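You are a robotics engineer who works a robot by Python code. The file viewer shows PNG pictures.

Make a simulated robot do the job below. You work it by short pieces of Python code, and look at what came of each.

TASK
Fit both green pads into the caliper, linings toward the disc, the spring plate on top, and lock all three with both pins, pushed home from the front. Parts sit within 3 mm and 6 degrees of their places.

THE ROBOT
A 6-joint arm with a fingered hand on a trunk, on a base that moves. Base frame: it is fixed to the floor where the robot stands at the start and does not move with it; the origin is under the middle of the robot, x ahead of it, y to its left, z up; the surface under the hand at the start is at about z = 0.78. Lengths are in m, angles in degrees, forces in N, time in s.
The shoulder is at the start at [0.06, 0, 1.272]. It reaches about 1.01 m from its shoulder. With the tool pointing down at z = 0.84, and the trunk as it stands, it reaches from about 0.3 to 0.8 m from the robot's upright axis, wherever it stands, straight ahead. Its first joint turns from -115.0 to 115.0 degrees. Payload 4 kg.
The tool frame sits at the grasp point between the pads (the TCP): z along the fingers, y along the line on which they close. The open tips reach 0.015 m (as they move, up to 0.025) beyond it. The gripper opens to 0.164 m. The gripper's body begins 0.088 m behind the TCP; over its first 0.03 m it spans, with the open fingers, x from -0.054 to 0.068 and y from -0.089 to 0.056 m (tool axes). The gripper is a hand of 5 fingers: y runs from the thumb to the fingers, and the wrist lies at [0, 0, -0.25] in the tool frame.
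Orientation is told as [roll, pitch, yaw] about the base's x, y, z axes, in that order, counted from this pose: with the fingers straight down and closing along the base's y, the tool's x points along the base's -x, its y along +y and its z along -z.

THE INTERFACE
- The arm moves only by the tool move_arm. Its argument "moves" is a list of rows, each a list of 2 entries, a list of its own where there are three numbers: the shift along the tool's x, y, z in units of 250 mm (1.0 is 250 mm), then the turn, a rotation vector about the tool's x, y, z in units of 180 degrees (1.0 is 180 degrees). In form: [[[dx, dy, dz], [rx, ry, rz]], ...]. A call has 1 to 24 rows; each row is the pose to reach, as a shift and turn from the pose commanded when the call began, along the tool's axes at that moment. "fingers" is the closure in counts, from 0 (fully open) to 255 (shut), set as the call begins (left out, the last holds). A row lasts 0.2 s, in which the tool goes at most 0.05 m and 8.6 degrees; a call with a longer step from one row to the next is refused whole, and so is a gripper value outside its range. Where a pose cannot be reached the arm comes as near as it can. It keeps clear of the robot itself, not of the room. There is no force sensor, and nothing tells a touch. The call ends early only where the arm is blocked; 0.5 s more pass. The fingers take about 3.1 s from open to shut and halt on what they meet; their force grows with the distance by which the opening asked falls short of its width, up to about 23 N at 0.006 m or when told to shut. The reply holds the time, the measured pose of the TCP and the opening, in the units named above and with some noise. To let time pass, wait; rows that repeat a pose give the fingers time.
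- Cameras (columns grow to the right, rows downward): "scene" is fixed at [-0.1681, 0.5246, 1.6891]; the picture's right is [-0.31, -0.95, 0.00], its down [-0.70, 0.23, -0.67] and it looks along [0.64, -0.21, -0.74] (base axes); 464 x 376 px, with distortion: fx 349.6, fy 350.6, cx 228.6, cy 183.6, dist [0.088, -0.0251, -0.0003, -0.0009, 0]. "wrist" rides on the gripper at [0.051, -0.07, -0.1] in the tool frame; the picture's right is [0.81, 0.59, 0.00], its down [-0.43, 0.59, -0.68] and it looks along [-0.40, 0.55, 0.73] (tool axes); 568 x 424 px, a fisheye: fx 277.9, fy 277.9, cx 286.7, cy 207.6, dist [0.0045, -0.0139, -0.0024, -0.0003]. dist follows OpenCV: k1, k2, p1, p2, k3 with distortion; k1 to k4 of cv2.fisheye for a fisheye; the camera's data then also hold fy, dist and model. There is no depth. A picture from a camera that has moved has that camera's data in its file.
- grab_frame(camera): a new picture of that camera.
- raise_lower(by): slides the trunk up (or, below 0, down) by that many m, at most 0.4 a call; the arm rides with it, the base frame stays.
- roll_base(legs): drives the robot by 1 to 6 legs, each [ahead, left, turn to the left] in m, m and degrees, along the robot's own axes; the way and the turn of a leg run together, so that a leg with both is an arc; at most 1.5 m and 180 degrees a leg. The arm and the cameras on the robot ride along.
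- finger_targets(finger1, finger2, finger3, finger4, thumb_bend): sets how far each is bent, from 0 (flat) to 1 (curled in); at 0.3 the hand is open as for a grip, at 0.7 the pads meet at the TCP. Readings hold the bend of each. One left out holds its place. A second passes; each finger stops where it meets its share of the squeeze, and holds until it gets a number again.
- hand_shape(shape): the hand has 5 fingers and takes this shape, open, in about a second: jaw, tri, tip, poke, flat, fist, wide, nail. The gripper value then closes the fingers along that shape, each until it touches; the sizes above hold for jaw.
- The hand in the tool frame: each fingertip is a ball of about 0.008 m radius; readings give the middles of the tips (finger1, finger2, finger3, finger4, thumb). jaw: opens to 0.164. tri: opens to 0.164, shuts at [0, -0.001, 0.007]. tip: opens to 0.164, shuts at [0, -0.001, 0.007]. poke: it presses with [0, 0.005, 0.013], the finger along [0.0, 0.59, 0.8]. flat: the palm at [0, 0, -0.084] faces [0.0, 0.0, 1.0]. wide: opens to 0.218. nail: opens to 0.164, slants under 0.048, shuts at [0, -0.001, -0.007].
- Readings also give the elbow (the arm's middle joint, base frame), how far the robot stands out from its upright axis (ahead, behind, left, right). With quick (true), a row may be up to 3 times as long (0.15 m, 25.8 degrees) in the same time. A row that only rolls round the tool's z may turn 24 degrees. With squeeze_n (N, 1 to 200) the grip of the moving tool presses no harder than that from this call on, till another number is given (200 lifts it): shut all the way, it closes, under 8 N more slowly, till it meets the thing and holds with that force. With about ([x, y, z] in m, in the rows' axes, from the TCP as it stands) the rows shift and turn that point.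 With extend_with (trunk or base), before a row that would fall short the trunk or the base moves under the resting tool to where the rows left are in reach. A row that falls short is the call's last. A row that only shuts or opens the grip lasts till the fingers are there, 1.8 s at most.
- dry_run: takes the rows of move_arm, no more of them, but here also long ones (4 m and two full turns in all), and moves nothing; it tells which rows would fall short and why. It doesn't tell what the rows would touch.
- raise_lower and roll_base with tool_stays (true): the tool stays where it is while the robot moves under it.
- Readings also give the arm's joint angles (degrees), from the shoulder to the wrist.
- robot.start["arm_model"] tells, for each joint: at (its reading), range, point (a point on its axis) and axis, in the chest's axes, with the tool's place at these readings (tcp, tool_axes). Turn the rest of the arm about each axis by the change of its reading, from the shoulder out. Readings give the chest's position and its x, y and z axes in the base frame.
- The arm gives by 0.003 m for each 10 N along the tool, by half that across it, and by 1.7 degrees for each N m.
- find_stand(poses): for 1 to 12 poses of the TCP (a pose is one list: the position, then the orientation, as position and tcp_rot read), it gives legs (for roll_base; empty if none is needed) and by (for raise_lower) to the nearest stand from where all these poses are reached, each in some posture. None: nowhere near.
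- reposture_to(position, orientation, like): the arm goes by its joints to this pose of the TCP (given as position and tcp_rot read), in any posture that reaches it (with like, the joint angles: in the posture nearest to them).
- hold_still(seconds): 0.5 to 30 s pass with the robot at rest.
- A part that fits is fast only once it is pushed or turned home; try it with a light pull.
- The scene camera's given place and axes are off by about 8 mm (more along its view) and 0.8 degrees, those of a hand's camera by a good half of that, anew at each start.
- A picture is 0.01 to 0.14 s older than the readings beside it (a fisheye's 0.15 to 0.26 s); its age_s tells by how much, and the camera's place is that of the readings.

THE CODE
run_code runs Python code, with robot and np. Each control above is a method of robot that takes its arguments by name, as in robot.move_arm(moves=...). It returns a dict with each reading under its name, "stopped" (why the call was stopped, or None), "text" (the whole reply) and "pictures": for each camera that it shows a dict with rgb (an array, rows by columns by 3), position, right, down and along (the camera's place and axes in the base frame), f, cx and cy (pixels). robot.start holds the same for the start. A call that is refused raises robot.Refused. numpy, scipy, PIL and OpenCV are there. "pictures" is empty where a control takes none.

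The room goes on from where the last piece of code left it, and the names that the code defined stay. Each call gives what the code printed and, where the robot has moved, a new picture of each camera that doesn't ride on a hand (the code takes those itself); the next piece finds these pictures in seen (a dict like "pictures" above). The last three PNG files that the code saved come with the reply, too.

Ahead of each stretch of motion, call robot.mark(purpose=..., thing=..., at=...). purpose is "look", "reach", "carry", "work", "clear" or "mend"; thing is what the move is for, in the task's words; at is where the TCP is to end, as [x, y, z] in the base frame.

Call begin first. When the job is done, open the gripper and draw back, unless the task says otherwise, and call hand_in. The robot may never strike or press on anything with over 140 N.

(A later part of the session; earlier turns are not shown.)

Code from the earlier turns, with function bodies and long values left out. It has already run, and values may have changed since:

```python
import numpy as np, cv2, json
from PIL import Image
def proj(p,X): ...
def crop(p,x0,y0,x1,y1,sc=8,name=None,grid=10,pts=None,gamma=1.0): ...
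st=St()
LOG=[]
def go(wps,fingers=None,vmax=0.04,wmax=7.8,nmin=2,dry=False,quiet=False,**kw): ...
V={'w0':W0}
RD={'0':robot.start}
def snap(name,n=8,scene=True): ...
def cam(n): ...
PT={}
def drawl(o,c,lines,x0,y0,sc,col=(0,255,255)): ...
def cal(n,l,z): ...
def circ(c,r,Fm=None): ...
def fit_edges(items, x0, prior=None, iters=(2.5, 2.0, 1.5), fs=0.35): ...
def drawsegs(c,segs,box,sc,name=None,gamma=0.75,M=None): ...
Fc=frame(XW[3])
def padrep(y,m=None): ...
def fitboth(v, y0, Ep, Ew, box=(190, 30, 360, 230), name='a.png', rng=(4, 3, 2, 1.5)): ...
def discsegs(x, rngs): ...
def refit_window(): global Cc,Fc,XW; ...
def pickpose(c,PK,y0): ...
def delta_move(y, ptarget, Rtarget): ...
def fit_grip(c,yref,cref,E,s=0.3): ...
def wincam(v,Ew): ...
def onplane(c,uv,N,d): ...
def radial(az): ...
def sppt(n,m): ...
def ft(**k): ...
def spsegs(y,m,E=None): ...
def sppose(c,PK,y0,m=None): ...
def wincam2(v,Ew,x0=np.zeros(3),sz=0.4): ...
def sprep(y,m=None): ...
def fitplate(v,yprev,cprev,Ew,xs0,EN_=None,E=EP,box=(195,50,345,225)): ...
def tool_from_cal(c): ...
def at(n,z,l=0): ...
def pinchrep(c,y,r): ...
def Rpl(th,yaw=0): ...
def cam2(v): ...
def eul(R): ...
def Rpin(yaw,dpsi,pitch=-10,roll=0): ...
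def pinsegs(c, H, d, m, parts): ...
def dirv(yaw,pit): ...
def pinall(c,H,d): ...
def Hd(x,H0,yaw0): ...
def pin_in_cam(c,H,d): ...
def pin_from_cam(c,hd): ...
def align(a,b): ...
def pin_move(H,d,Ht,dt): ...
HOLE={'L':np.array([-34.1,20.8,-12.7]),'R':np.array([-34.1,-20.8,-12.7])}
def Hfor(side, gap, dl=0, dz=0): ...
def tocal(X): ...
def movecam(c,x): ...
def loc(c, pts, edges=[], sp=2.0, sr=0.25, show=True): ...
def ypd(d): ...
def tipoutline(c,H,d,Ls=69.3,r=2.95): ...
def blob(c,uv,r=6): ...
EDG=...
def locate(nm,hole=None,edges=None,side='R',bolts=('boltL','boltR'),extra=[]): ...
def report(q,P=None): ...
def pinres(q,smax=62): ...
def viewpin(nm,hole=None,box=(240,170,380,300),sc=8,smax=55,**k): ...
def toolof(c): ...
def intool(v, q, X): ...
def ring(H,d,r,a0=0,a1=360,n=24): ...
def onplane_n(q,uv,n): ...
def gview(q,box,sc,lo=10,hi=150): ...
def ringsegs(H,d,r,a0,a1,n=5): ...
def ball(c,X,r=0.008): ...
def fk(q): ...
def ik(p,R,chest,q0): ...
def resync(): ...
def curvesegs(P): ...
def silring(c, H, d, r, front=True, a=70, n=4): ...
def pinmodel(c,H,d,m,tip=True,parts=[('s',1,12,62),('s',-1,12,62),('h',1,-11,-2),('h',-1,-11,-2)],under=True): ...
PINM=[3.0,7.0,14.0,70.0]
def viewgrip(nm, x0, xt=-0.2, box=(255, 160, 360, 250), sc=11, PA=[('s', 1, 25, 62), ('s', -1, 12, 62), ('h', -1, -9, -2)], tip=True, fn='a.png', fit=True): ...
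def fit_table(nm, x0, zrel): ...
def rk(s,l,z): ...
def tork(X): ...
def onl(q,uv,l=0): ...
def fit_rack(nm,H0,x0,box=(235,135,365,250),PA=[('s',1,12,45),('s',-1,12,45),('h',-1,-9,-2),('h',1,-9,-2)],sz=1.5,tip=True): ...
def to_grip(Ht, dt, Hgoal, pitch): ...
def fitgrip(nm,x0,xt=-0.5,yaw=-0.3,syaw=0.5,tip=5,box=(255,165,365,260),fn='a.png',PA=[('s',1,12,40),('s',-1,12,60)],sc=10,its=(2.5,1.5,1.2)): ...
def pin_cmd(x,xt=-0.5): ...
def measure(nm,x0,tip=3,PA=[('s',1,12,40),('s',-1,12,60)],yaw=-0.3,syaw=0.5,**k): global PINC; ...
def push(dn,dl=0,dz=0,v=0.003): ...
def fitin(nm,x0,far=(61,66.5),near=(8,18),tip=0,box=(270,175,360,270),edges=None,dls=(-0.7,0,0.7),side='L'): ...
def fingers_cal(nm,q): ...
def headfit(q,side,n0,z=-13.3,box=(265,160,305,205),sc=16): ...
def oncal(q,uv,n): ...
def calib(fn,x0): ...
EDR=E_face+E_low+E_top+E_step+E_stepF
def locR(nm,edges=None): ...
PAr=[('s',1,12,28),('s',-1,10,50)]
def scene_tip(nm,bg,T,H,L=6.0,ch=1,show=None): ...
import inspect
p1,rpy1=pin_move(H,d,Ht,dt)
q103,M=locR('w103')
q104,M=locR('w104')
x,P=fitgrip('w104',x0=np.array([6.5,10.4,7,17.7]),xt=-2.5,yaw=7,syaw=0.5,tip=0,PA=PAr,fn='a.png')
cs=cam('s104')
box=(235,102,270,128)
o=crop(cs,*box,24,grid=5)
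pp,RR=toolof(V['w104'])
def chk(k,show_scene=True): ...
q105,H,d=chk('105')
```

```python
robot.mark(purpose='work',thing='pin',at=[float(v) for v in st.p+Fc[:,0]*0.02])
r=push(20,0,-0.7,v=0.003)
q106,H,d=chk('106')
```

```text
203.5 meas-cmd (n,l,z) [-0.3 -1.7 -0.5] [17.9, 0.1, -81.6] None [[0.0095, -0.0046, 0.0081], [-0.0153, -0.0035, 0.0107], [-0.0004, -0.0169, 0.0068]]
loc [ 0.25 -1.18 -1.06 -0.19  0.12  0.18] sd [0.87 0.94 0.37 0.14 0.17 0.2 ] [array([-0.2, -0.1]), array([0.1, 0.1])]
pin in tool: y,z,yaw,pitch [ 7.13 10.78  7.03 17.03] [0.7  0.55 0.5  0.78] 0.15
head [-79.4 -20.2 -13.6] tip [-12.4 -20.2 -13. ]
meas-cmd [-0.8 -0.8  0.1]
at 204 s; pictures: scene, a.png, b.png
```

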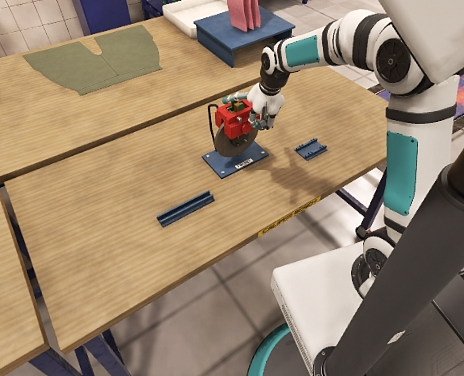

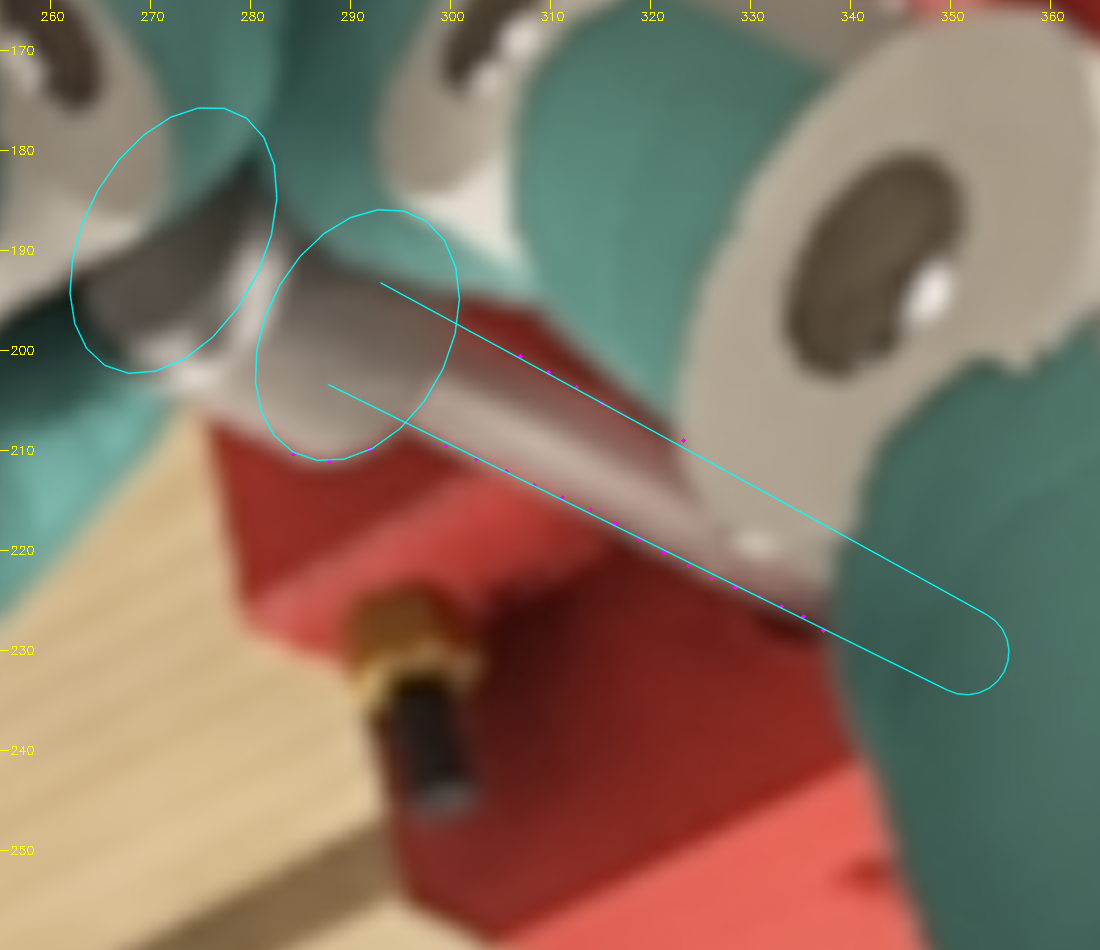

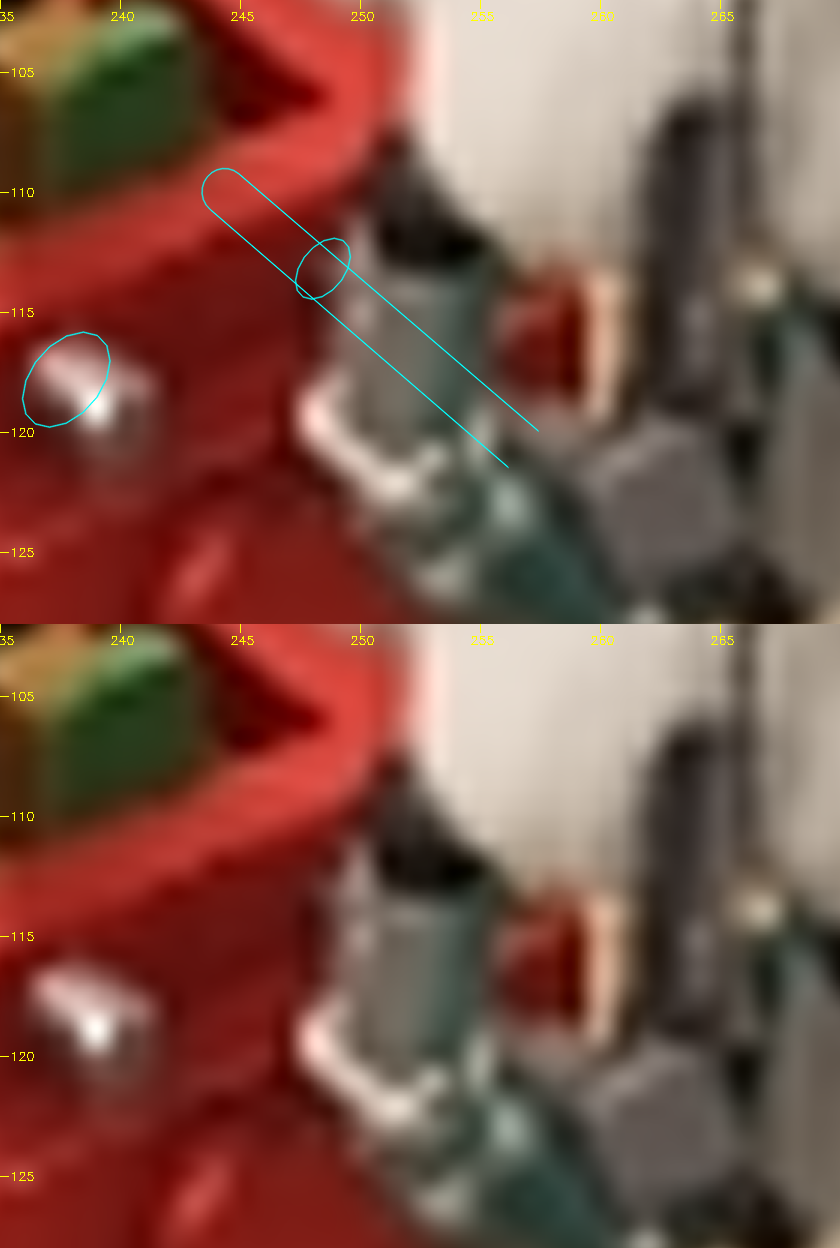

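```python
for i,(p,rpy,pm,rm) in list(enumerate(LOG))[-42:]:
    print(i,tocal(np.array(p)).round(1),np.round(rpy,1),(Fc.T@(np.array(pm)-p)*1000).round(1),rm)
for k in list(RD.keys())[-26:]:
    r_=RD[k];print(k,tocal(np.array(r_['position'])).round(1),r_.get('bend'),[np.round(np.array(r_['fingertips'][i])*1000,1).tolist() for i in (0,3,4)])
```

```text
42 [-115.5   17.6   -4.3] [ 17.7  -0.  -74.4] [0.5 0.2 0.5] [17.6, 0.0, -74.6]
43 [-99.5  18.2  -3.8] [ 17.7  -0.  -74.4] [-7.9 -0.   0.9] [16.9, 0.0, -74.6]
44 [-113.    20.    -0.8] [ 17.7  -0.  -74.4] [0.2 0.9 0.3] [17.6, -0.2, -74.7]
45 [-115.    22.     2.4] [ 17.7  -0.  -74.4] [-0.1  0.2  0.6] [17.6, -0.2, -74.7]
46 [-272.4   29.1 -175.7] [ 10.    0.  -75.9] [ 6.7  0.1 67.3] [9.7, -0.6, -76.1]
47 [-272.4   29.1 -180.7] [ 10.    0.  -75.9] [-0.7  0.2 -0.9] [10.0, 0.1, -76.2]
48 [-272.9   29.8 -210.4] [ 10.    0.  -75.9] [-0.3  0.9  0.4] [10.0, 0.2, -76.1]
49 [-272.9   29.8 -209.4] [ 10.    0.  -75.9] [-0.3  1.1 -0.6] [9.9, 0.2, -76.2]
50 [-272.9   29.8 -203.4] [ 10.    0.  -75.9] [ 0.2 -0.9  1.2] [10.0, 0.1, -76.2]
51 [-270.8   34.  -200.4] [ 10.    0.  -71.9] [ 0.9 -0.5 -0.2] [10.0, 0.2, -72.2]
52 [-271.8   34.2 -207.2] [ 10.    0.  -71.9] [ 0.5 -0.3  0.1] [10.0, 0.2, -72.2]
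53 [-272.6   34.2 -208.5] [ 10.    0.  -71.9] [ 0.7 -0.3  0.3] [10.0, 0.2, -72.2]
54 [-272.6   34.2 -202.5] [ 10.    0.  -71.9] [ 1.2 -0.3 -0.4] [10.0, 0.2, -72.2]
55 [-247.4   30.3 -182.5] [ 15.    0.  -71.9] [ 0.1  0.8 -0.4] [14.9, 0.5, -72.2]
56 [-157.7 -222.3 -161.5] [ 18.    0.  -76.5] [-0.9  0.6 -0.7] [18.1, 0.3, -76.8]
57 [-157.4 -221.6 -189.1] [ 18.    0.  -76.5] [-0.3  0.2 -1.2] [18.1, 0.3, -76.9]
58 [-157.9 -222.1 -184.6] [ 18.    0.  -76.5] [-0.1 -0.3 -1.4] [18.1, 0.3, -76.7]
59 [-161.  -222.8 -195.2] [ 16.    0.  -73.8] [-2.1  0.4 -1.2] [16.3, 0.4, -74.1]
60 [-161.4 -223.3 -198.3] [ 16.   0. -73.] [-1.   1.3 -0.6] [16.2, 0.5, -73.4]
61 [-164.4 -223.3 -158.3] [ 16.   0. -73.] [ 0.1  0.8 -1. ] [16.2, 0.5, -73.3]
62 [-121.9   21.7   -2.6] [ 14.7   0.  -74.2] [-1.3 -0.8  0.8] [14.8, 0.4, -74.1]
63 [-114.    22.    -3.6] [ 14.7   0.  -74.2] [ 0.2 -1.8  1. ] [14.7, 0.3, -74.2]
64 [-105.2   22.    -4.9] [ 14.7   0.  -74.2] [-0.6 -2.3 -0. ] [14.7, 0.3, -74.2]
65 [-87.2  22.1  -4.9] [ 14.7   0.  -74.2] [ 0.3 -2.6 -0.5] [14.7, 0.3, -74.2]
66 [-55.2  22.2  -4.3] [ 14.7   0.  -74.2] [-4.1 -2.1 -1.7] [14.3, 0.5, -74.2]
67 [-64.7  22.5  -3.3] [ 14.7   0.  -74.2] [ 2.1 -2.3 -0.5] [14.9, 0.3, -74.2]
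68 [-52.7  21.9  -2. ] [ 14.7   0.  -74.2] [-4.9 -2.  -0.2] [14.1, 0.5, -74.2]
69 [-47.7  21.9  -2. ] [ 14.7   0.  -74.2] [-4.5 -2.7 -1.9] [14.3, 0.5, -74.2]
70 [-33.7  21.9  -3.5] [ 14.7   0.  -74.2] [-4.1 -2.4 -0.8] [14.2, 0.4, -74.2]
71 [-26.7  21.9  -3.5] [ 14.7   0.  -74.2] [-8.5 -1.9  1.9] [13.9, 0.4, -74.3]
72 [-42.2  21.9  -3. ] [ 14.7   0.  -74.2] [-0.4 -1.8 -1.7] [14.7, 0.5, -74.2]
73 [-40.2  21.6  -3.7] [ 14.7   0.  -74.2] [-1.2 -2.5  0.3] [14.8, 0.3, -74.4]
74 [-47.2  21.6  -3.7] [ 14.7   0.  -74.2] [-0.1 -1.7 -0.5] [14.8, 0.3, -74.4]
75 [-153.9 -277.5 -174.6] [ 16.    0.  -74.4] [ 0.4  0.3 -2.1] [16.0, 0.5, -74.4]
76 [-154.7 -277.9 -195.2] [ 16.    0.  -74.8] [-0.4  1.2 -2.3] [15.9, 0.5, -74.7]
77 [-154.4 -277.6 -196.5] [ 16.    0.  -74.8] [-1.7  0.1 -2.2] [15.9, 0.5, -74.7]
78 [-160.4 -273.6 -151.5] [ 16.    0.  -74.8] [-1.5 -0.5 -2.5] [15.9, 0.5, -74.7]
79 [-122.9  -18.1   -2.7] [ 22.    0.1 -76.2] [-0.7 -1.  -1.2] [22.0, 0.6, -76.3]
80 [-119.1  -17.1   -4.4] [ 17.8  -0.2 -81.6] [-0.  -2.9 -0.6] [17.8, 0.0, -81.7]
81 [-114.8  -15.8   -4.9] [ 17.8  -0.2 -81.6] [-2.2 -1.8 -1.3] [17.9, 0.1, -81.6]
82 [-108.3  -15.8   -4.9] [ 17.8  -0.2 -81.6] [-1.3 -1.5  0.4] [17.9, 0.1, -81.6]
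83 [-88.3 -15.8  -5.6] [ 17.8  -0.2 -81.6] [-0.3 -1.7 -0.5] [17.9, 0.1, -81.6]
81 [-162.4 -222.3 -198.6] [0.66, 0.04, 0.04, 0.65, 0.65] [[12.2, -3.1, 8.7], [-13.6, -3.6, 10.1], [-0.1, -15.8, 5.6]]
82 [-164.3 -222.5 -159.3] [0.66, 0.04, 0.04, 0.65, 0.65] [[12.2, -3.1, 8.7], [-13.6, -3.6, 10.1], [-0.1, -15.8, 5.6]]
83 [-123.3   20.9   -1.8] [0.66, 0.04, 0.04, 0.65, 0.65] [[12.2, -3.1, 8.7], [-13.6, -3.6, 10.1], [-0.1, -15.8, 5.6]]
84 [-113.8   20.1   -2.5] [0.66, 0.04, 0.04, 0.65, 0.65] [[12.2, -3.1, 8.7], [-13.6, -3.6, 10.1], [-0.1, -15.8, 5.6]]
85 [-105.8   19.7   -4.9] [0.66, 0.04, 0.04, 0.65, 0.65] [[12.2, -3.1, 8.7], [-13.6, -3.6, 10.1], [-0.1, -15.8, 5.6]]
86 [-86.9  19.5  -5.4] [0.66, 0.04, 0.04, 0.65, 0.65] [[12.2, -3.1, 8.7], [-13.6, -3.6, 10.1], [-0.1, -15.8, 5.6]]
87 [-59.3  20.1  -6. ] [0.66, 0.04, 0.04, 0.65, 0.66] [[12.5, -5.2, 10.2], [-12.6, -6.3, 11.3], [0.1, -17.2, 6.6]]
88 [-62.5  20.2  -3.8] [0.66, 0.04, 0.04, 0.65, 0.66] [[14.2, -2.0, 8.5], [-12.4, -2.4, 10.6], [-0.5, -18.2, 7.5]]
89 [-64.7  20.9  -3.2] [0.57, 0.04, 0.04, 0.57, 0.66] [[32.4, -9.6, 8.8], [-32.1, -10.4, 9.6], [-0.2, -16.2, 7.4]]
90 [-57.5  19.9  -2.2] [0.52, 0.04, 0.04, 0.52, 0.66] [[43.2, -13.3, 6.7], [-42.3, -14.7, 6.4], [-0.5, -14.0, 6.1]]
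91 [-52.1  19.2  -3.9] [0.52, 0.04, 0.04, 0.52, 0.66] [[43.2, -13.3, 6.7], [-42.3, -14.7, 6.4], [0.2, -13.7, 4.6]]
92 [-37.7  19.5  -4.3] [0.52, 0.04, 0.04, 0.52, 0.65] [[43.2, -13.3, 6.7], [-42.3, -14.7, 6.4], [-1.0, -15.8, 5.7]]
93 [-35.1  20.   -1.6] [0.52, 0.04, 0.04, 0.52, 0.65] [[43.2, -13.3, 6.7], [-42.5, -13.4, 5.7], [0.3, -22.0, 7.6]]
94 [-42.   20.5  -2.6] [0.66, 0.04, 0.04, 0.64, 0.62] [[16.2, -5.6, 7.8], [-17.2, -3.2, 9.2], [0.2, -23.2, 7.0]]
95 [-47.3  19.9  -4.2] [0.66, 0.04, 0.04, 0.67, 0.62] [[16.2, -5.6, 7.8], [-11.9, 0.8, 8.1], [0.2, -23.2, 7.0]]
96 [-153.5 -277.2 -176.7] [0.6, 0.04, 0.04, 0.6, 0.59] [[27.1, -8.9, 7.6], [-27.1, -9.4, 7.0], [-0.1, -29.6, 6.9]]
97 [-155.2 -276.7 -197.5] [0.61, 0.04, 0.04, 0.61, 0.59] [[25.7, -9.7, 6.5], [-24.9, -7.9, 6.2], [-0.1, -29.6, 6.9]]
98 [-156.1 -277.5 -198.7] [0.61, 0.04, 0.04, 0.61, 0.59] [[25.7, -9.7, 6.5], [-24.9, -7.9, 6.2], [-0.1, -29.6, 6.9]]
99 [-156.2 -277.3 -198.3] [0.68, 0.04, 0.04, 0.65, 0.66] [[9.5, -4.6, 8.1], [-15.3, -3.5, 10.7], [-0.4, -16.9, 6.8]]
100 [-161.9 -274.1 -154. ] [0.68, 0.04, 0.04, 0.64, 0.66] [[9.5, -4.6, 8.1], [-15.3, -3.5, 10.7], [-0.4, -16.9, 6.8]]
101 [-123.5  -19.1   -3.9] [0.68, 0.04, 0.04, 0.64, 0.66] [[9.5, -4.6, 8.1], [-15.3, -3.5, 10.7], [-0.4, -16.9, 6.8]]
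102 [-123.5  -19.1   -3.9] [0.68, 0.04, 0.04, 0.64, 0.66] [[9.5, -4.6, 8.1], [-15.3, -3.5, 10.7], [-0.4, -16.9, 6.8]]
103 [-119.1  -20.1   -5. ] [0.68, 0.04, 0.04, 0.64, 0.66] [[9.5, -4.6, 8.1], [-15.3, -3.5, 10.7], [-0.4, -16.9, 6.8]]
104 [-117.   -17.6   -6.2] [0.68, 0.04, 0.04, 0.64, 0.66] [[9.5, -4.6, 8.1], [-15.3, -3.5, 10.7], [-0.4, -16.9, 6.8]]
105 [-109.6  -17.4   -4.5] [0.68, 0.04, 0.04, 0.64, 0.66] [[9.5, -4.6, 8.1], [-15.3, -3.5, 10.7], [-0.4, -16.9, 6.8]]
106 [-88.6 -17.6  -6.1] [0.68, 0.04, 0.04, 0.64, 0.66] [[9.5, -4.6, 8.1], [-15.3, -3.5, 10.7], [-0.4, -16.9, 6.8]]
at 204 s; pictures: none, as the robot has not moved
```

```python
robot.mark(purpose='work',thing='pin',at=[float(v) for v in st.p+Fc[:,0]*0.031])
r=push(31,-0.3,0.6,v=0.0035)
snap('107',6,True)
q107,M=locR('w107')
x,P=fitgrip('w107',x0=np.array([4.5,10.2,7,17.7]),xt=-2.5,yaw=7,syaw=0.5,tip=0,PA=[('s',1,8,16),('s',-1,6,16)],fn='a.png')
H,d=pin_from_cam(q107,P);print('head',tocal(H).round(1),'tip',tocal(H+d*0.067).round(1))
pp,RR=toolof(V['w107']);print('meas-cmd',(Fc.T@(pp-st.p)*1000).round(1))
fingers_cal('w107',q107)
crop(cam('s107'),215,85,285,140,14,name='b.png',grid=5);
Image.fromarray(np.clip(V['w107']['rgb'],0,255).astype(np.uint8)).resize((1136,848),Image.BICUBIC).save('c.png')
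```

```text
206.0 meas-cmd (n,l,z) [-3.7 -1.4 -0.4] [17.4, 0.0, -81.7] None [[0.0086, -0.004, 0.0077], [-0.0153, -0.0035, 0.0107], [-0.0009, -0.0155, 0.0056]]
Traceback (most recent call last):
  File "code176", line 4, in <module>
    q107,M=locR('w107')
           ~~~~^^^^^^^^
  File "code166", line 16, in locR
    pts=[(PT[k],blob(c,proj(c,np.array([PT[k]]))[0]),0.4) for k in('boltL','boltR')]
                ~~~~^^^^^^^^^^^^^^^^^^^^^^^^^^^^^^^^
  File "code98", line 4, in blob
    w=g[v0-r:v0+r+1,u0-r:u0+r+1];t=(w.max()+np.median(w[[0,-1]]))/2;m=np.clip((w-t)/(w.max()-t)*3+0.5,0,1)
                                    ~~~~~^^
ValueError: zero-size array to reduction operation maximum which has no identity
at 206 s; pictures: scene
```

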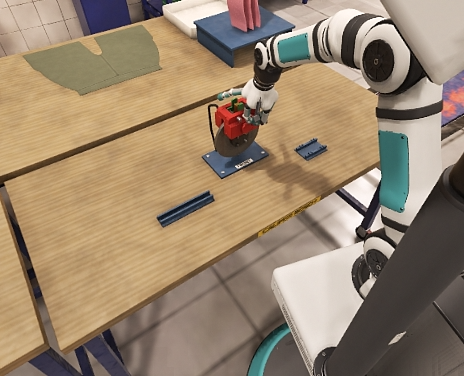

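```python
c=cam2('w107');print(proj(c,[PT['boltL'],PT['boltR']]))
print(EDR)
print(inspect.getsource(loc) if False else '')
c['position']=c['position']+Fc@np.array([-0.7,-0.5,2.2])*1e-3
o=drawsegs(c,[],(0,0,568,424),2)
drawl(o,c,[[e[0],e[1]] for e in EDR] if len(EDR[0])>=2 and np.ndim(EDR[0][0])==1 else [],0,0,2)
Image.fromarray(o).save('c.png')
crop(c,240,160,360,260,9,name='a.png',gamma=0.75);
```

```text
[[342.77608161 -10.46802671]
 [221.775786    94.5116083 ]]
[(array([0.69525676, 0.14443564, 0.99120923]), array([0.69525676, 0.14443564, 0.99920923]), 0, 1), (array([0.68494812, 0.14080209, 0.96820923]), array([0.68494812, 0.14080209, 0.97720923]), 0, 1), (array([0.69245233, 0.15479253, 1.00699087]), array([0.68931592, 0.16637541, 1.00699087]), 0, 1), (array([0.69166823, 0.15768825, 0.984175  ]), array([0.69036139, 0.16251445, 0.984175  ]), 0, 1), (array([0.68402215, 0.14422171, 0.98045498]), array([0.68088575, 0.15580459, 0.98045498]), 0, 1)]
at 206 s; pictures: c.png, a.png
```

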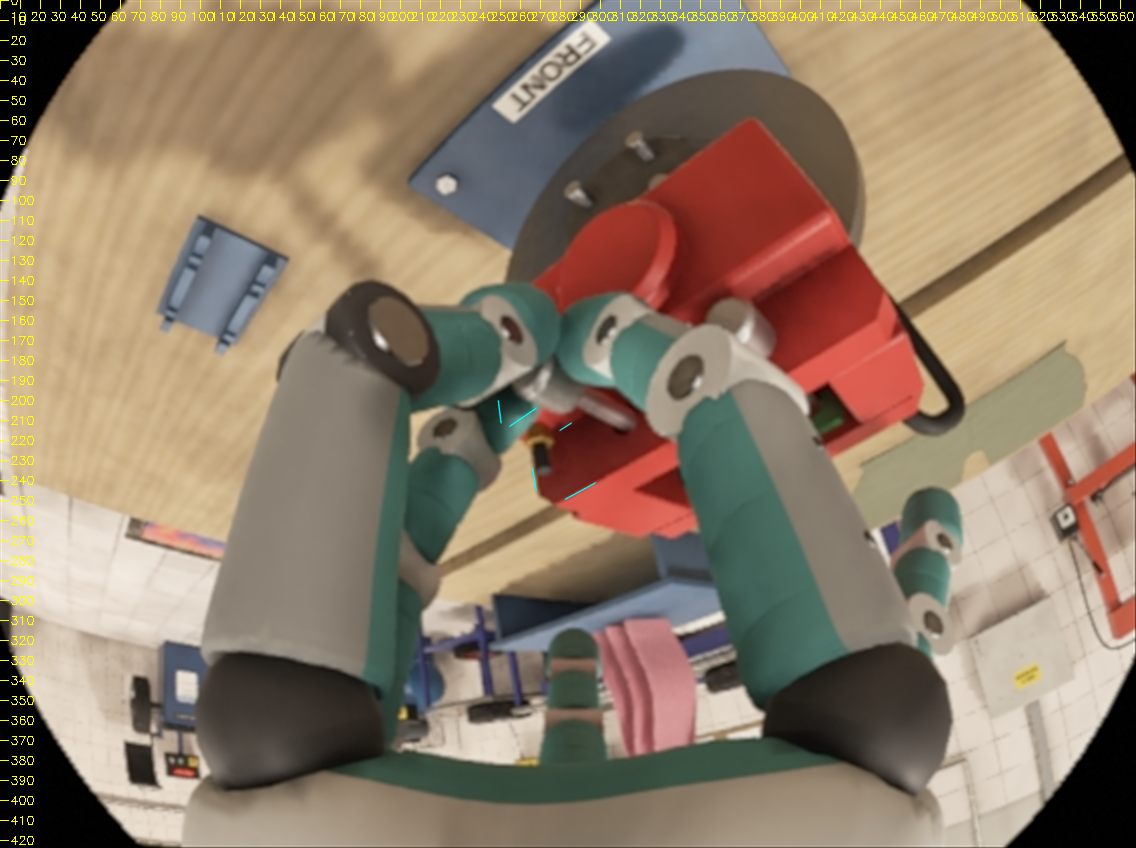

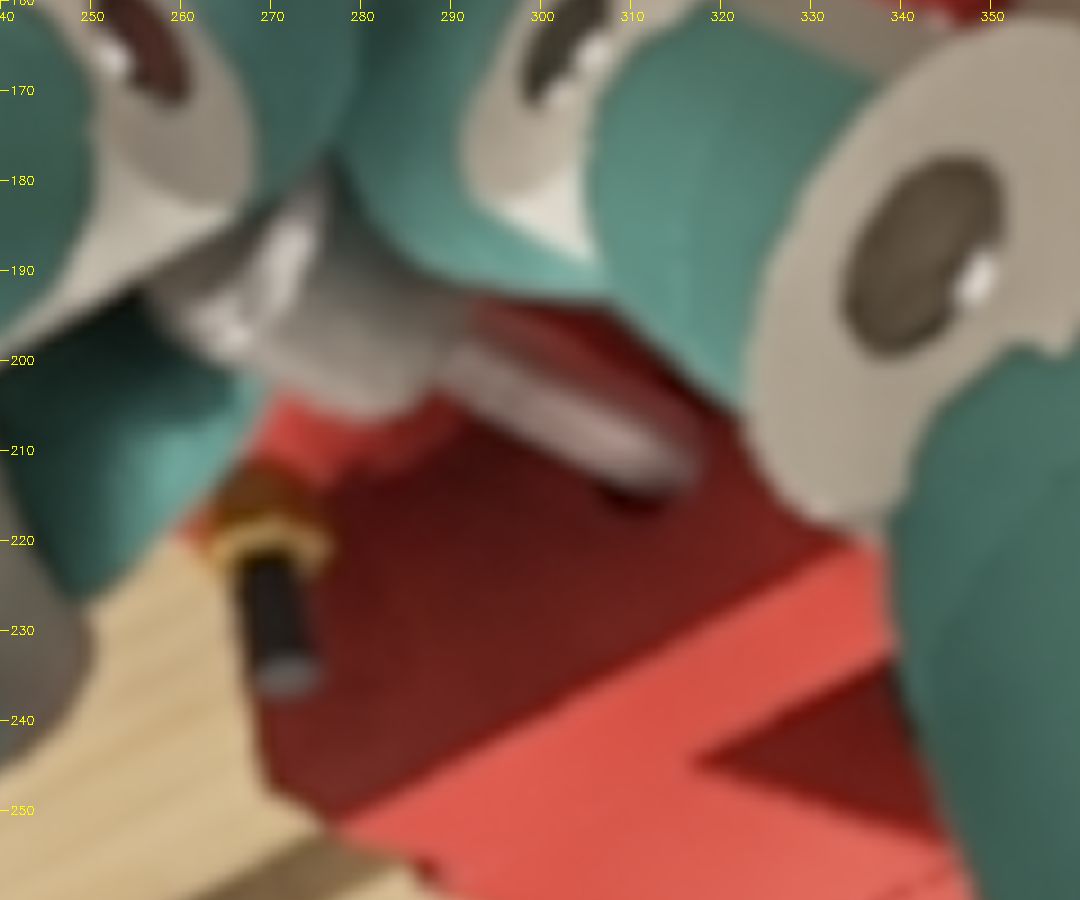

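```python
def locX(nm,edges,bolts=('boltR',),show=None):
    c=cam2(nm);c['position']=c['position']+Fc@np.array([-0.7,-0.5,2.2])*1e-3
    pts=[(PT[k],blob(c,proj(c,np.array([PT[k]]))[0]),0.4) for k in bolts]
    q,M=loc(c,pts,edges)
    if show: drawsegs(q,edges,(200,40,480,280),4,name=show,M=M[0] if isinstance(M[0],list) else M)
    return q,M
print([ (tocal(e[0]).round(0),tocal(e[1]).round(0)) for e in EDG])
c=cam2('w107');c['position']=c['position']+Fc@np.array([-0.7,-0.5,2.2])*1e-3
o=drawsegs(c,EDG+EDR,(200,40,480,280),4,name='a.png')
```

```text
[(array([-34., -45.,   1.]), array([-34.,   0.,   1.])), (array([-19., -28.,   1.]), array([-20.,  -5.,   1.])), (array([-34., -35., -22.]), array([-34.,   8., -22.])), (array([-15., -32.,   1.]), array([ 12., -32.,   1.]))]
at 206 s; pictures: a.png
```

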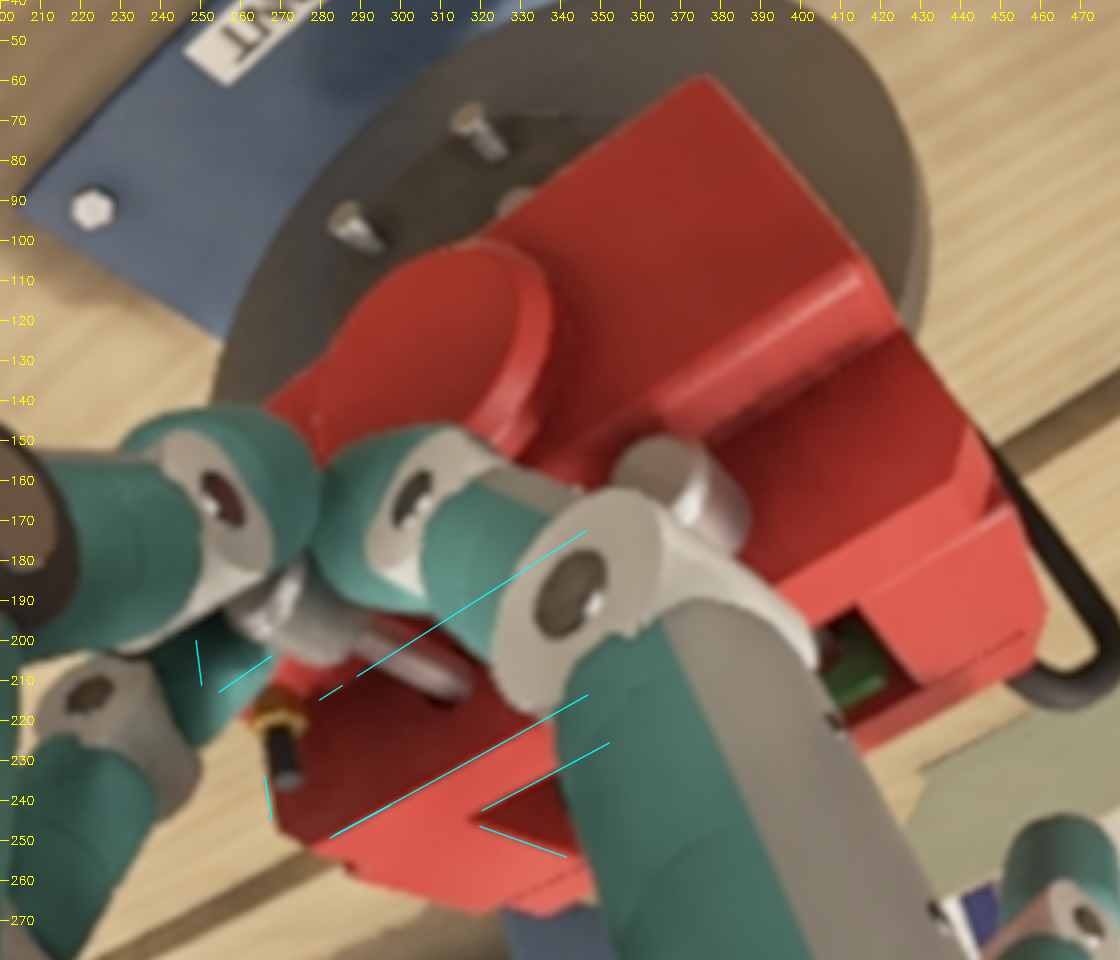

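```python
def sub(e,l0,l1):
    A,B=tocal(e[0]),tocal(e[1]);f=lambda l:cal(*(A+(B-A)*(l-A[1])/(B[1]-A[1])));return (f(l0),f(l1),0,1)
E7=[sub(EDG[0],-45,-12),sub(EDG[0],32,46),sub(EDG[1],-28,-15),sub(EDG[2],30,48),(EDG[3][0],EDG[3][0]+(EDG[3][1]-EDG[3][0])*0.8,0,1),EDR[0]]
q107,M=locX('w107',E7)
drawsegs(q107,E7,(200,40,480,280),4,name='a.png')
def headfit2(q,side,n0,z=-13.3,box=(250,170,325,225),sc=14,ns=(0,4)):
    l0=HOLE[side][1]
    def f(x):
        m=cal(-34.1,l0,-13.0);H=cal(x[0],l0+x[1],x[2]);d=m-H;d/=np.linalg.norm(d)
        if x[0]>-45:d=Fc[:,0]
        return H,d
    def S(x):
        H,d=f(x);P=silring(q,H,d,7,True,90,10)
        if proj(q,[P[0]])[0,1]<proj(q,[P[-1]])[0,1]:P=P[::-1]
        return curvesegs(P[ns[0]:ns[1]+1])+pinsegs(q,H,d,PINM,[('h',-1,-7,-1),('s',-1,7,18)])
    x,sd,e,M=fit_edges([(q,S)],[n0,0,z],prior=lambda x:[x[1]/0.7,(x[2]-z)/0.7],iters=(2.5,1.5,1.2));print('head n,l,z',x.round(2),sd.round(2),round(e,2))
    H,d=f(x);o=drawsegs(q,[],box,sc,M=M[0],gamma=0.6);drawl(o,q,[ring(H,d,7),ring(H-d*0.014,d,7),tipoutline(q,H,d,70,3),circ(cal(*HOLE[side]),0.004)],box[0],box[1],sc);return o
Image.fromarray(headfit2(q107,'R',-57)).save('b.png')
fingers_cal('w107',q107)
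pp,RR=toolof(V['w107']);print('meas-cmd',(Fc.T@(pp-st.p)*1000).round(1),tocal(st.p))
```

```text
loc [ 1.06 -0.48 -0.61 -0.07 -0.05 -0.24] sd [0.68 1.02 0.37 0.12 0.17 0.23] [array([-0.2,  0.1])]
head n,l,z [-58.34   0.82 -13.52] [0.83 0.5  0.52] 0.23
tips [array([-62.2,  -7.7, -14. ]), array([33. , 41.9, 32.2]), array([ 16.9, -96.1,  31.8]), array([-63.7, -31.6, -16.7]), array([-74.9, -15.8, -15.4])]
meas-cmd [-5.2 -1.  -0.9] [-57.29931278 -16.14226084  -4.98359247]
at 206 s; pictures: a.png, b.png
```

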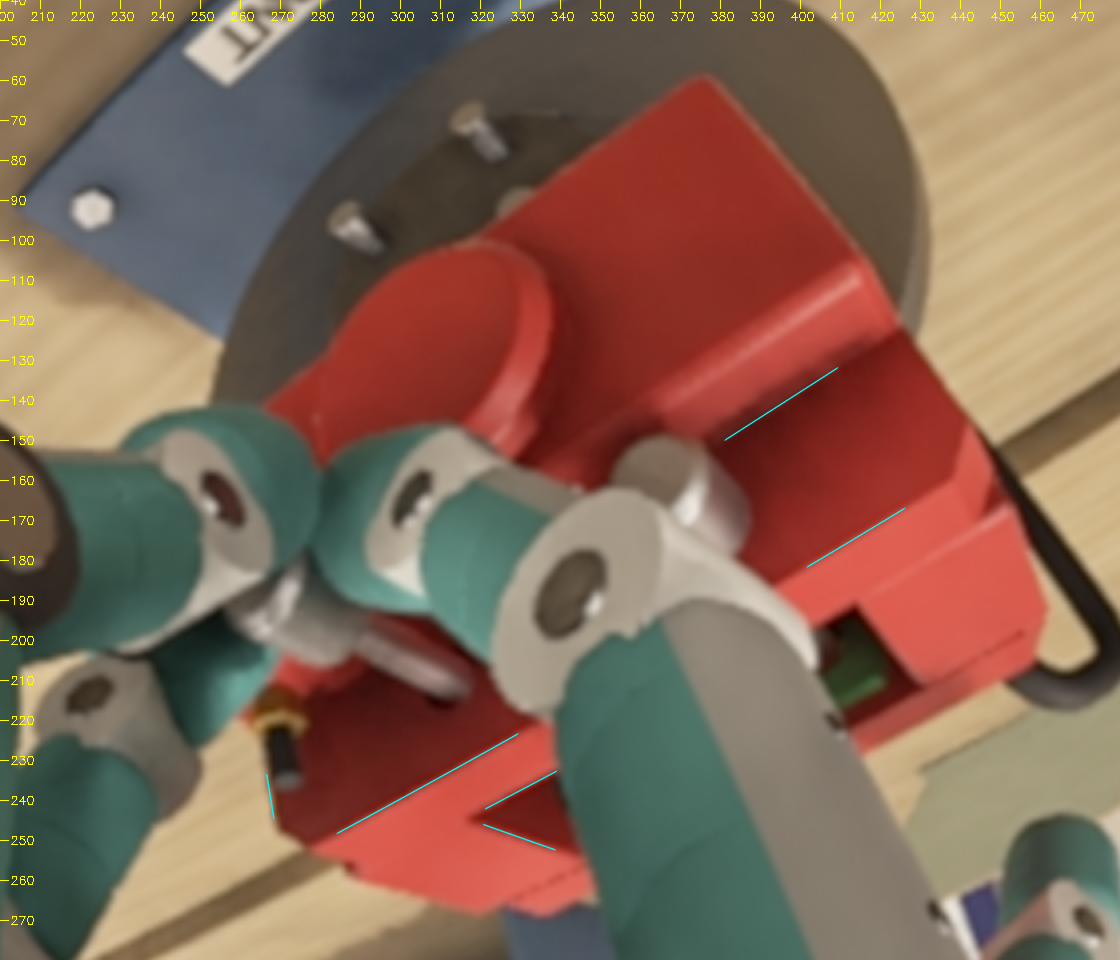

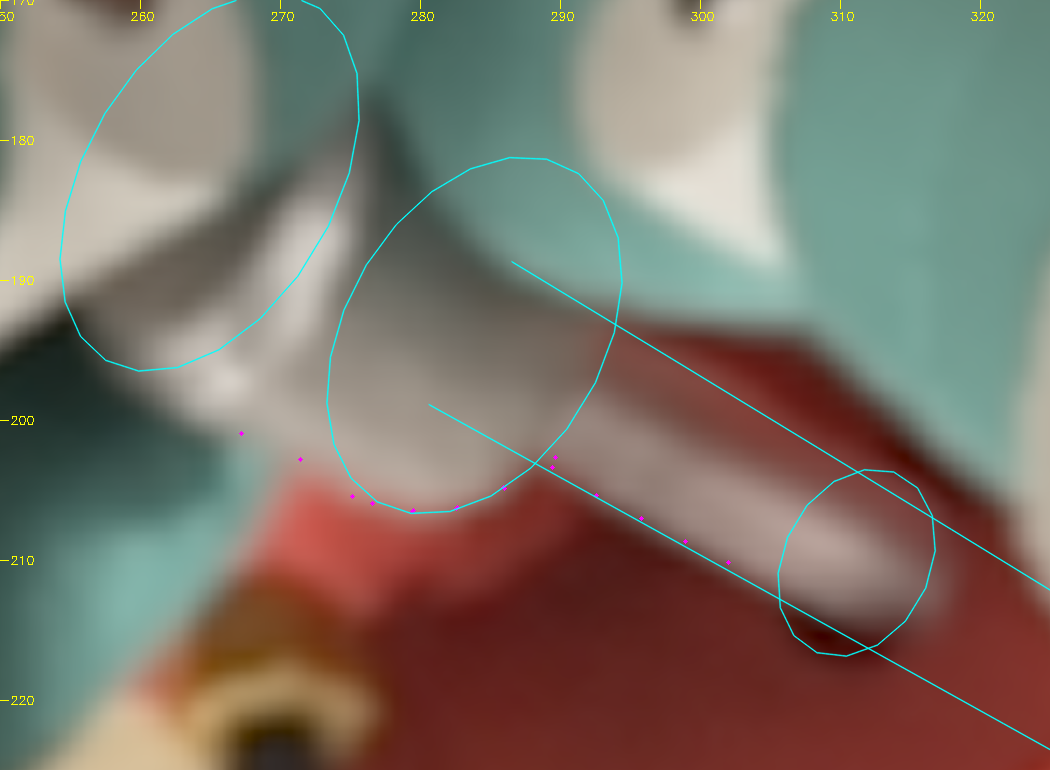

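```python
p2=cal(-68.5,-20.0,-3.4);rpy2=np.array([17.5,0,-75.0])
robot.mark(purpose='work',thing='pin',at=[float(v) for v in p2])
ft(finger1=0.40,finger4=0.45,thumb_bend=0.66)
r=go([(p2,rpy2)],vmax=0.003,wmax=1.3)
print(r['fingertips'],r['bend'])
snap('108',6,True)
c=cam2('w108');c['position']=c['position']+Fc@np.array([-0.7,-0.5,2.2])*1e-3
drawsegs(c,E7,(200,40,480,280),4,name='a.png');
```

```text
{'t': 207.2, 'position': [0.6587, 0.1743, 0.9991], 'tcp_rot': [17.4, 0.0, -81.7], 'grip_width': 0.0168, 'stopped': None, 'joint angles': [-5.9, 20.1, 0.0, 100.4, 1.2, 42.1, -3.2], 'chest position': [0.0003, 0.1086, 1.0917]}
[[0.0309, -0.0111, 0.0102], [0.0691, 0.0944, -0.0101], [-0.0699, 0.0946, -0.0096], [-0.0373, -0.0099, 0.0125], [-0.0003, -0.0155, 0.0063]] [0.57, 0.04, 0.04, 0.54, 0.66]
{'t': 209.2, 'position': [0.6519, 0.1691, 1.0028], 'tcp_rot': [17.8, 0.2, -75.1], 'grip_width': 0.0511, 'stopped': None, 'joint angles': [-4.3, 18.8, 0.0, 101.7, 5.1, 42.2, -13.8], 'chest position': [0.0011, 0.1088, 1.0913]}
meas-cmd mm [-0.6 -1.8 -0. ]
[[0.0655, -0.0224, 0.0066], [0.0691, 0.0944, -0.0101], [-0.0699, 0.0946, -0.0096], [-0.0581, -0.0195, 0.0068], [0.0006, -0.0163, 0.0065]] [0.4, 0.04, 0.04, 0.44, 0.66]
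at 209 s; pictures: scene, a.png
```

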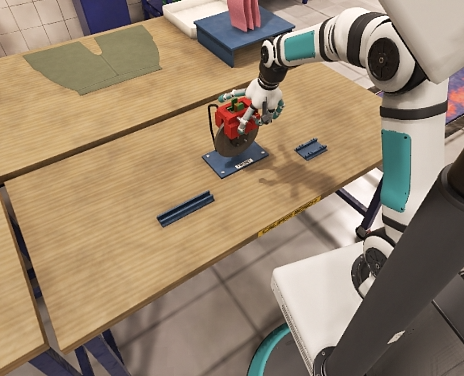

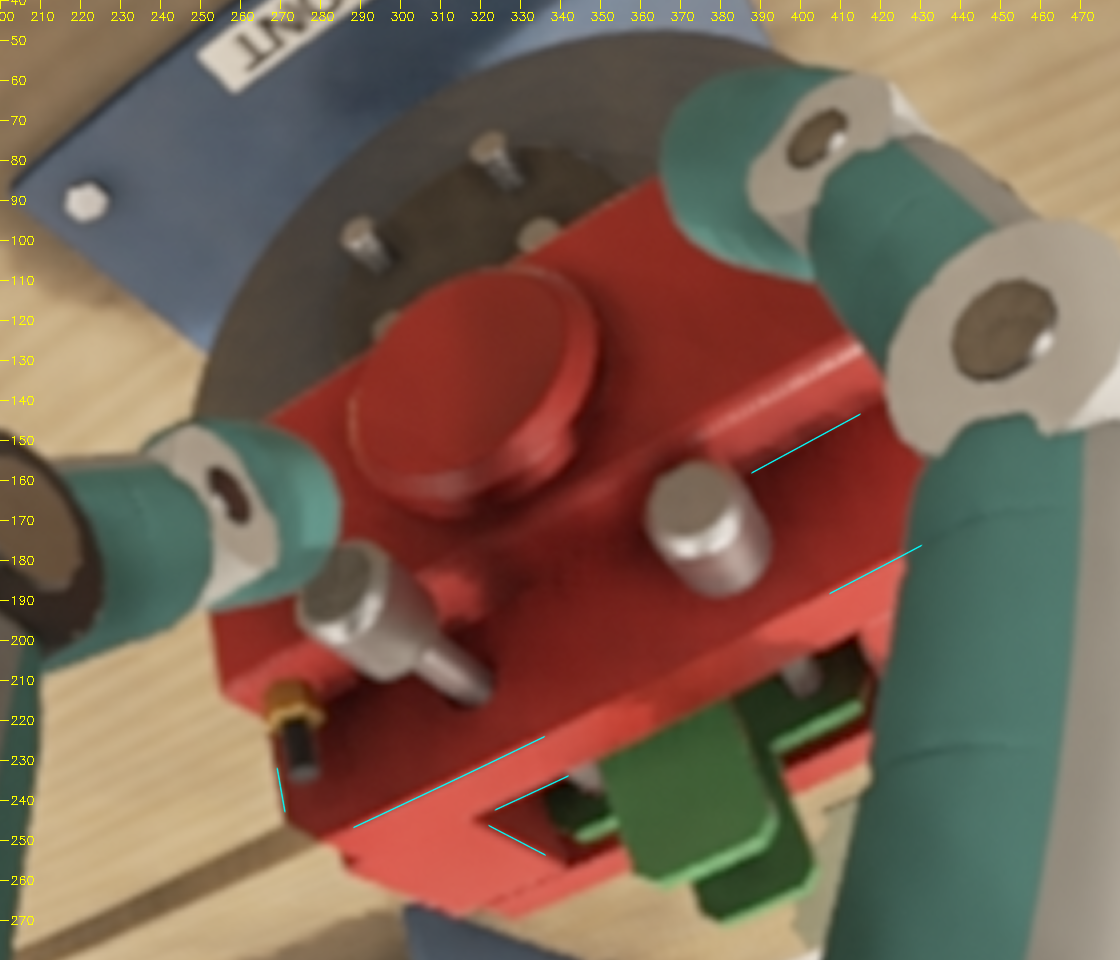

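```python
E8=[sub(EDG[0],-45,42),sub(EDG[1],-28,-15),sub(EDG[2],30,46),(EDG[3][0],EDG[3][0]+(EDG[3][1]-EDG[3][0])*0.8,0,1),EDR[0],EDR[1]]
q108,M=locX('w108',E8)
o1=headfit2(q108,'R',-52,box=(260,160,335,225),sc=12)
o2=headfit(q108,'L',-34.1,box=(340,140,415,205),sc=12)
fingers_cal('w108',q108)
p_,R_=toolof(V['w108']);off=q108['position']-cam('w108')['position'];T=p_+off+R_@np.array(st.r['fingertips'][4]);v=T-q108['position']
drawl(o1,q108,[ring(T,v/np.linalg.norm(v),8)],260,160,12)
Image.fromarray(np.hstack([o1,o2])).save('a.png')
# compare with the left push
print(tocal(st.p),[ (k) for k in V.keys()][-22:])
c=cam('w91');Image.fromarray(np.hstack([crop(c,230,135,335,225,8,gamma=0.7),crop(q108,230,135,335,225,8,gamma=0.7)])).save('b.png')
```

```text
loc [ 0.71  0.5   0.17 -0.08  0.07 -0.1 ] sd [0.78 0.88 0.4  0.12 0.17 0.21] [array([-0.1,  0.2])]
head n,l,z [-53.22  -0.01 -13.29] [0.63 0.22 0.29] 0.08
head n,l,z [-32.99   0.73 -13.32] [0.34 0.09 0.15] 0.15
tips [array([-87.6,  45.3, -16. ]), array([18.6, 48.2, 35.3]), array([ 18.5, -90.8,  34.2]), array([-85.3, -78.4, -15.9]), array([-82.1, -19.7, -14.4])]
[-68.5 -20.   -3.4] ['w87', 'w88', 'w89', 'w90', 'w91', 'w92', 'w93', 'w94', 'w95', 'w96', 'w97', 'w98', 'w99', 'w100', 'w101', 'w102', 'w103', 'w104', 'w105', 'w106', 'w107', 'w108']
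at 209 s; pictures: a.png, b.png
```

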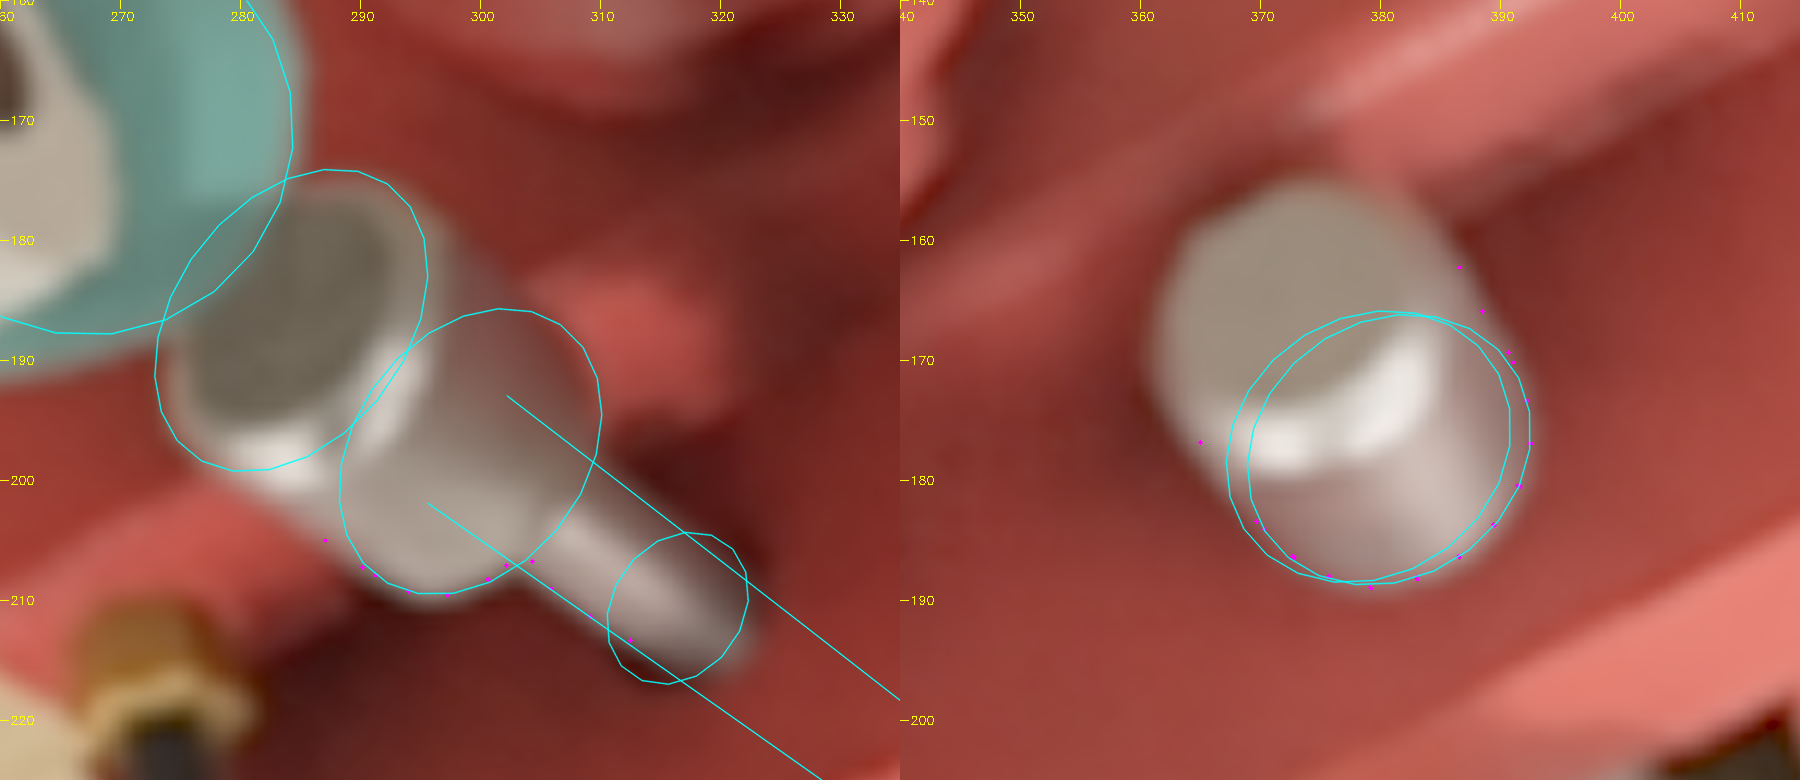

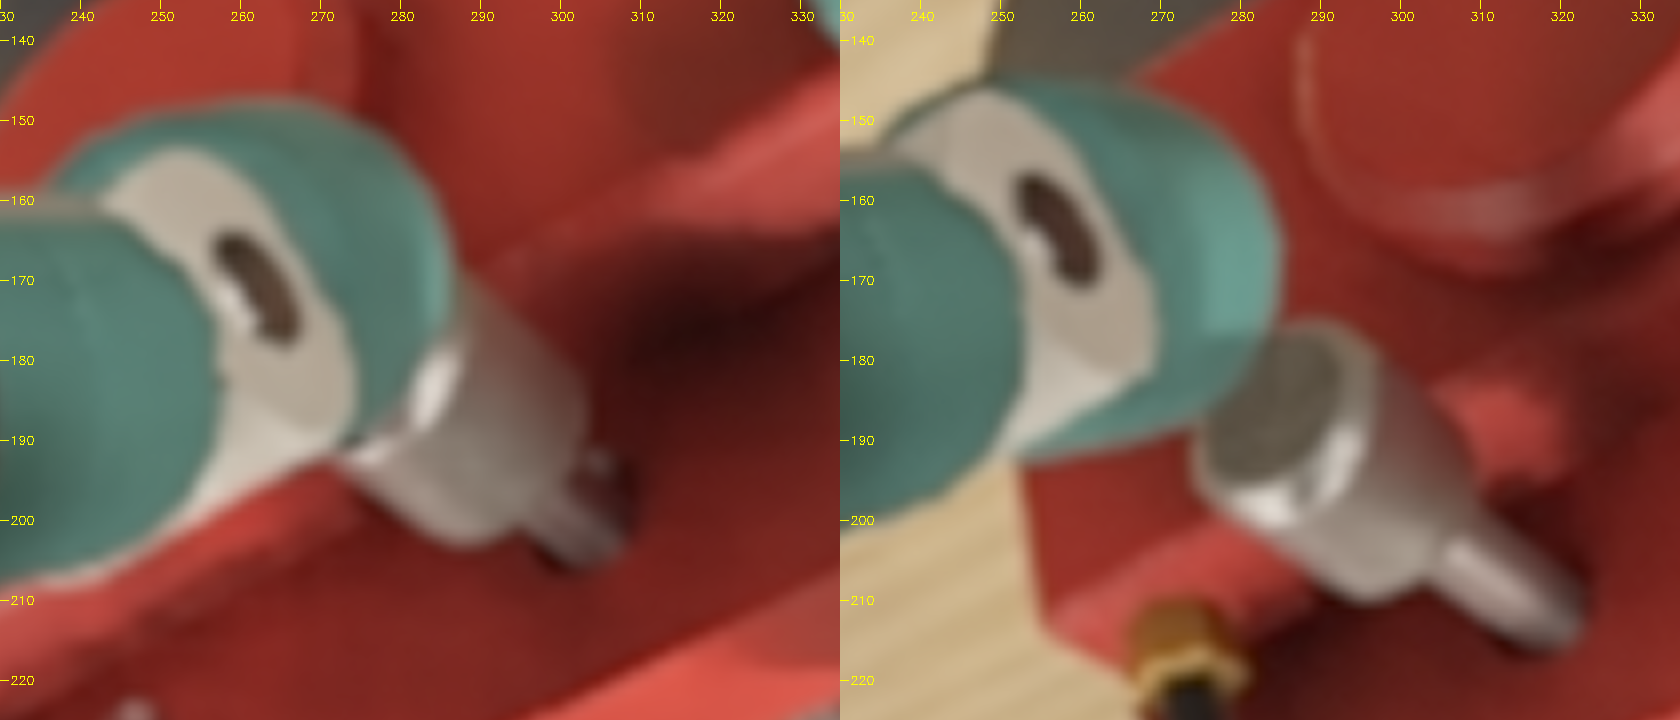

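```python
pA=cal(-61,-20.7,-2.6);pB=cal(-28.0,-20.7,-2.6)
robot.mark(purpose='work',thing='pin',at=[float(v) for v in pB])
r=go([(pA,rpy2),(pB,rpy2)],vmax=0.0035)
print((Fc.T@(np.array(r['position'])-st.p)*1000).round(1),r['fingertips'],r['bend'])
snap('109',6,True)
c=cam2('w109');c['position']=c['position']+Fc@np.array([-0.7,-0.5,2.2])*1e-3
drawsegs(c,E8,(170,40,450,280),4,name='a.png');
```

```text
{'t': 212.3, 'position': [0.6829, 0.1762, 1.0018], 'tcp_rot': [16.7, 0.6, -75.1], 'grip_width': 0.0511, 'stopped': None, 'joint angles': [-4.8, 24.5, 0.0, 93.4, 4.7, 45.9, -12.8], 'chest position': [0.0004, 0.1084, 1.0919]}
meas-cmd mm [-8.8 -4.6 -1.8]
[-9.7 -2.1 -1.8] [[0.0655, -0.0224, 0.0066], [0.0691, 0.0944, -0.0101], [-0.0699, 0.0946, -0.0096], [-0.0573, -0.0178, 0.0077], [-0.0007, -0.0171, 0.0053]] [0.4, 0.04, 0.04, 0.45, 0.65]
at 212 s; pictures: scene, a.png
```

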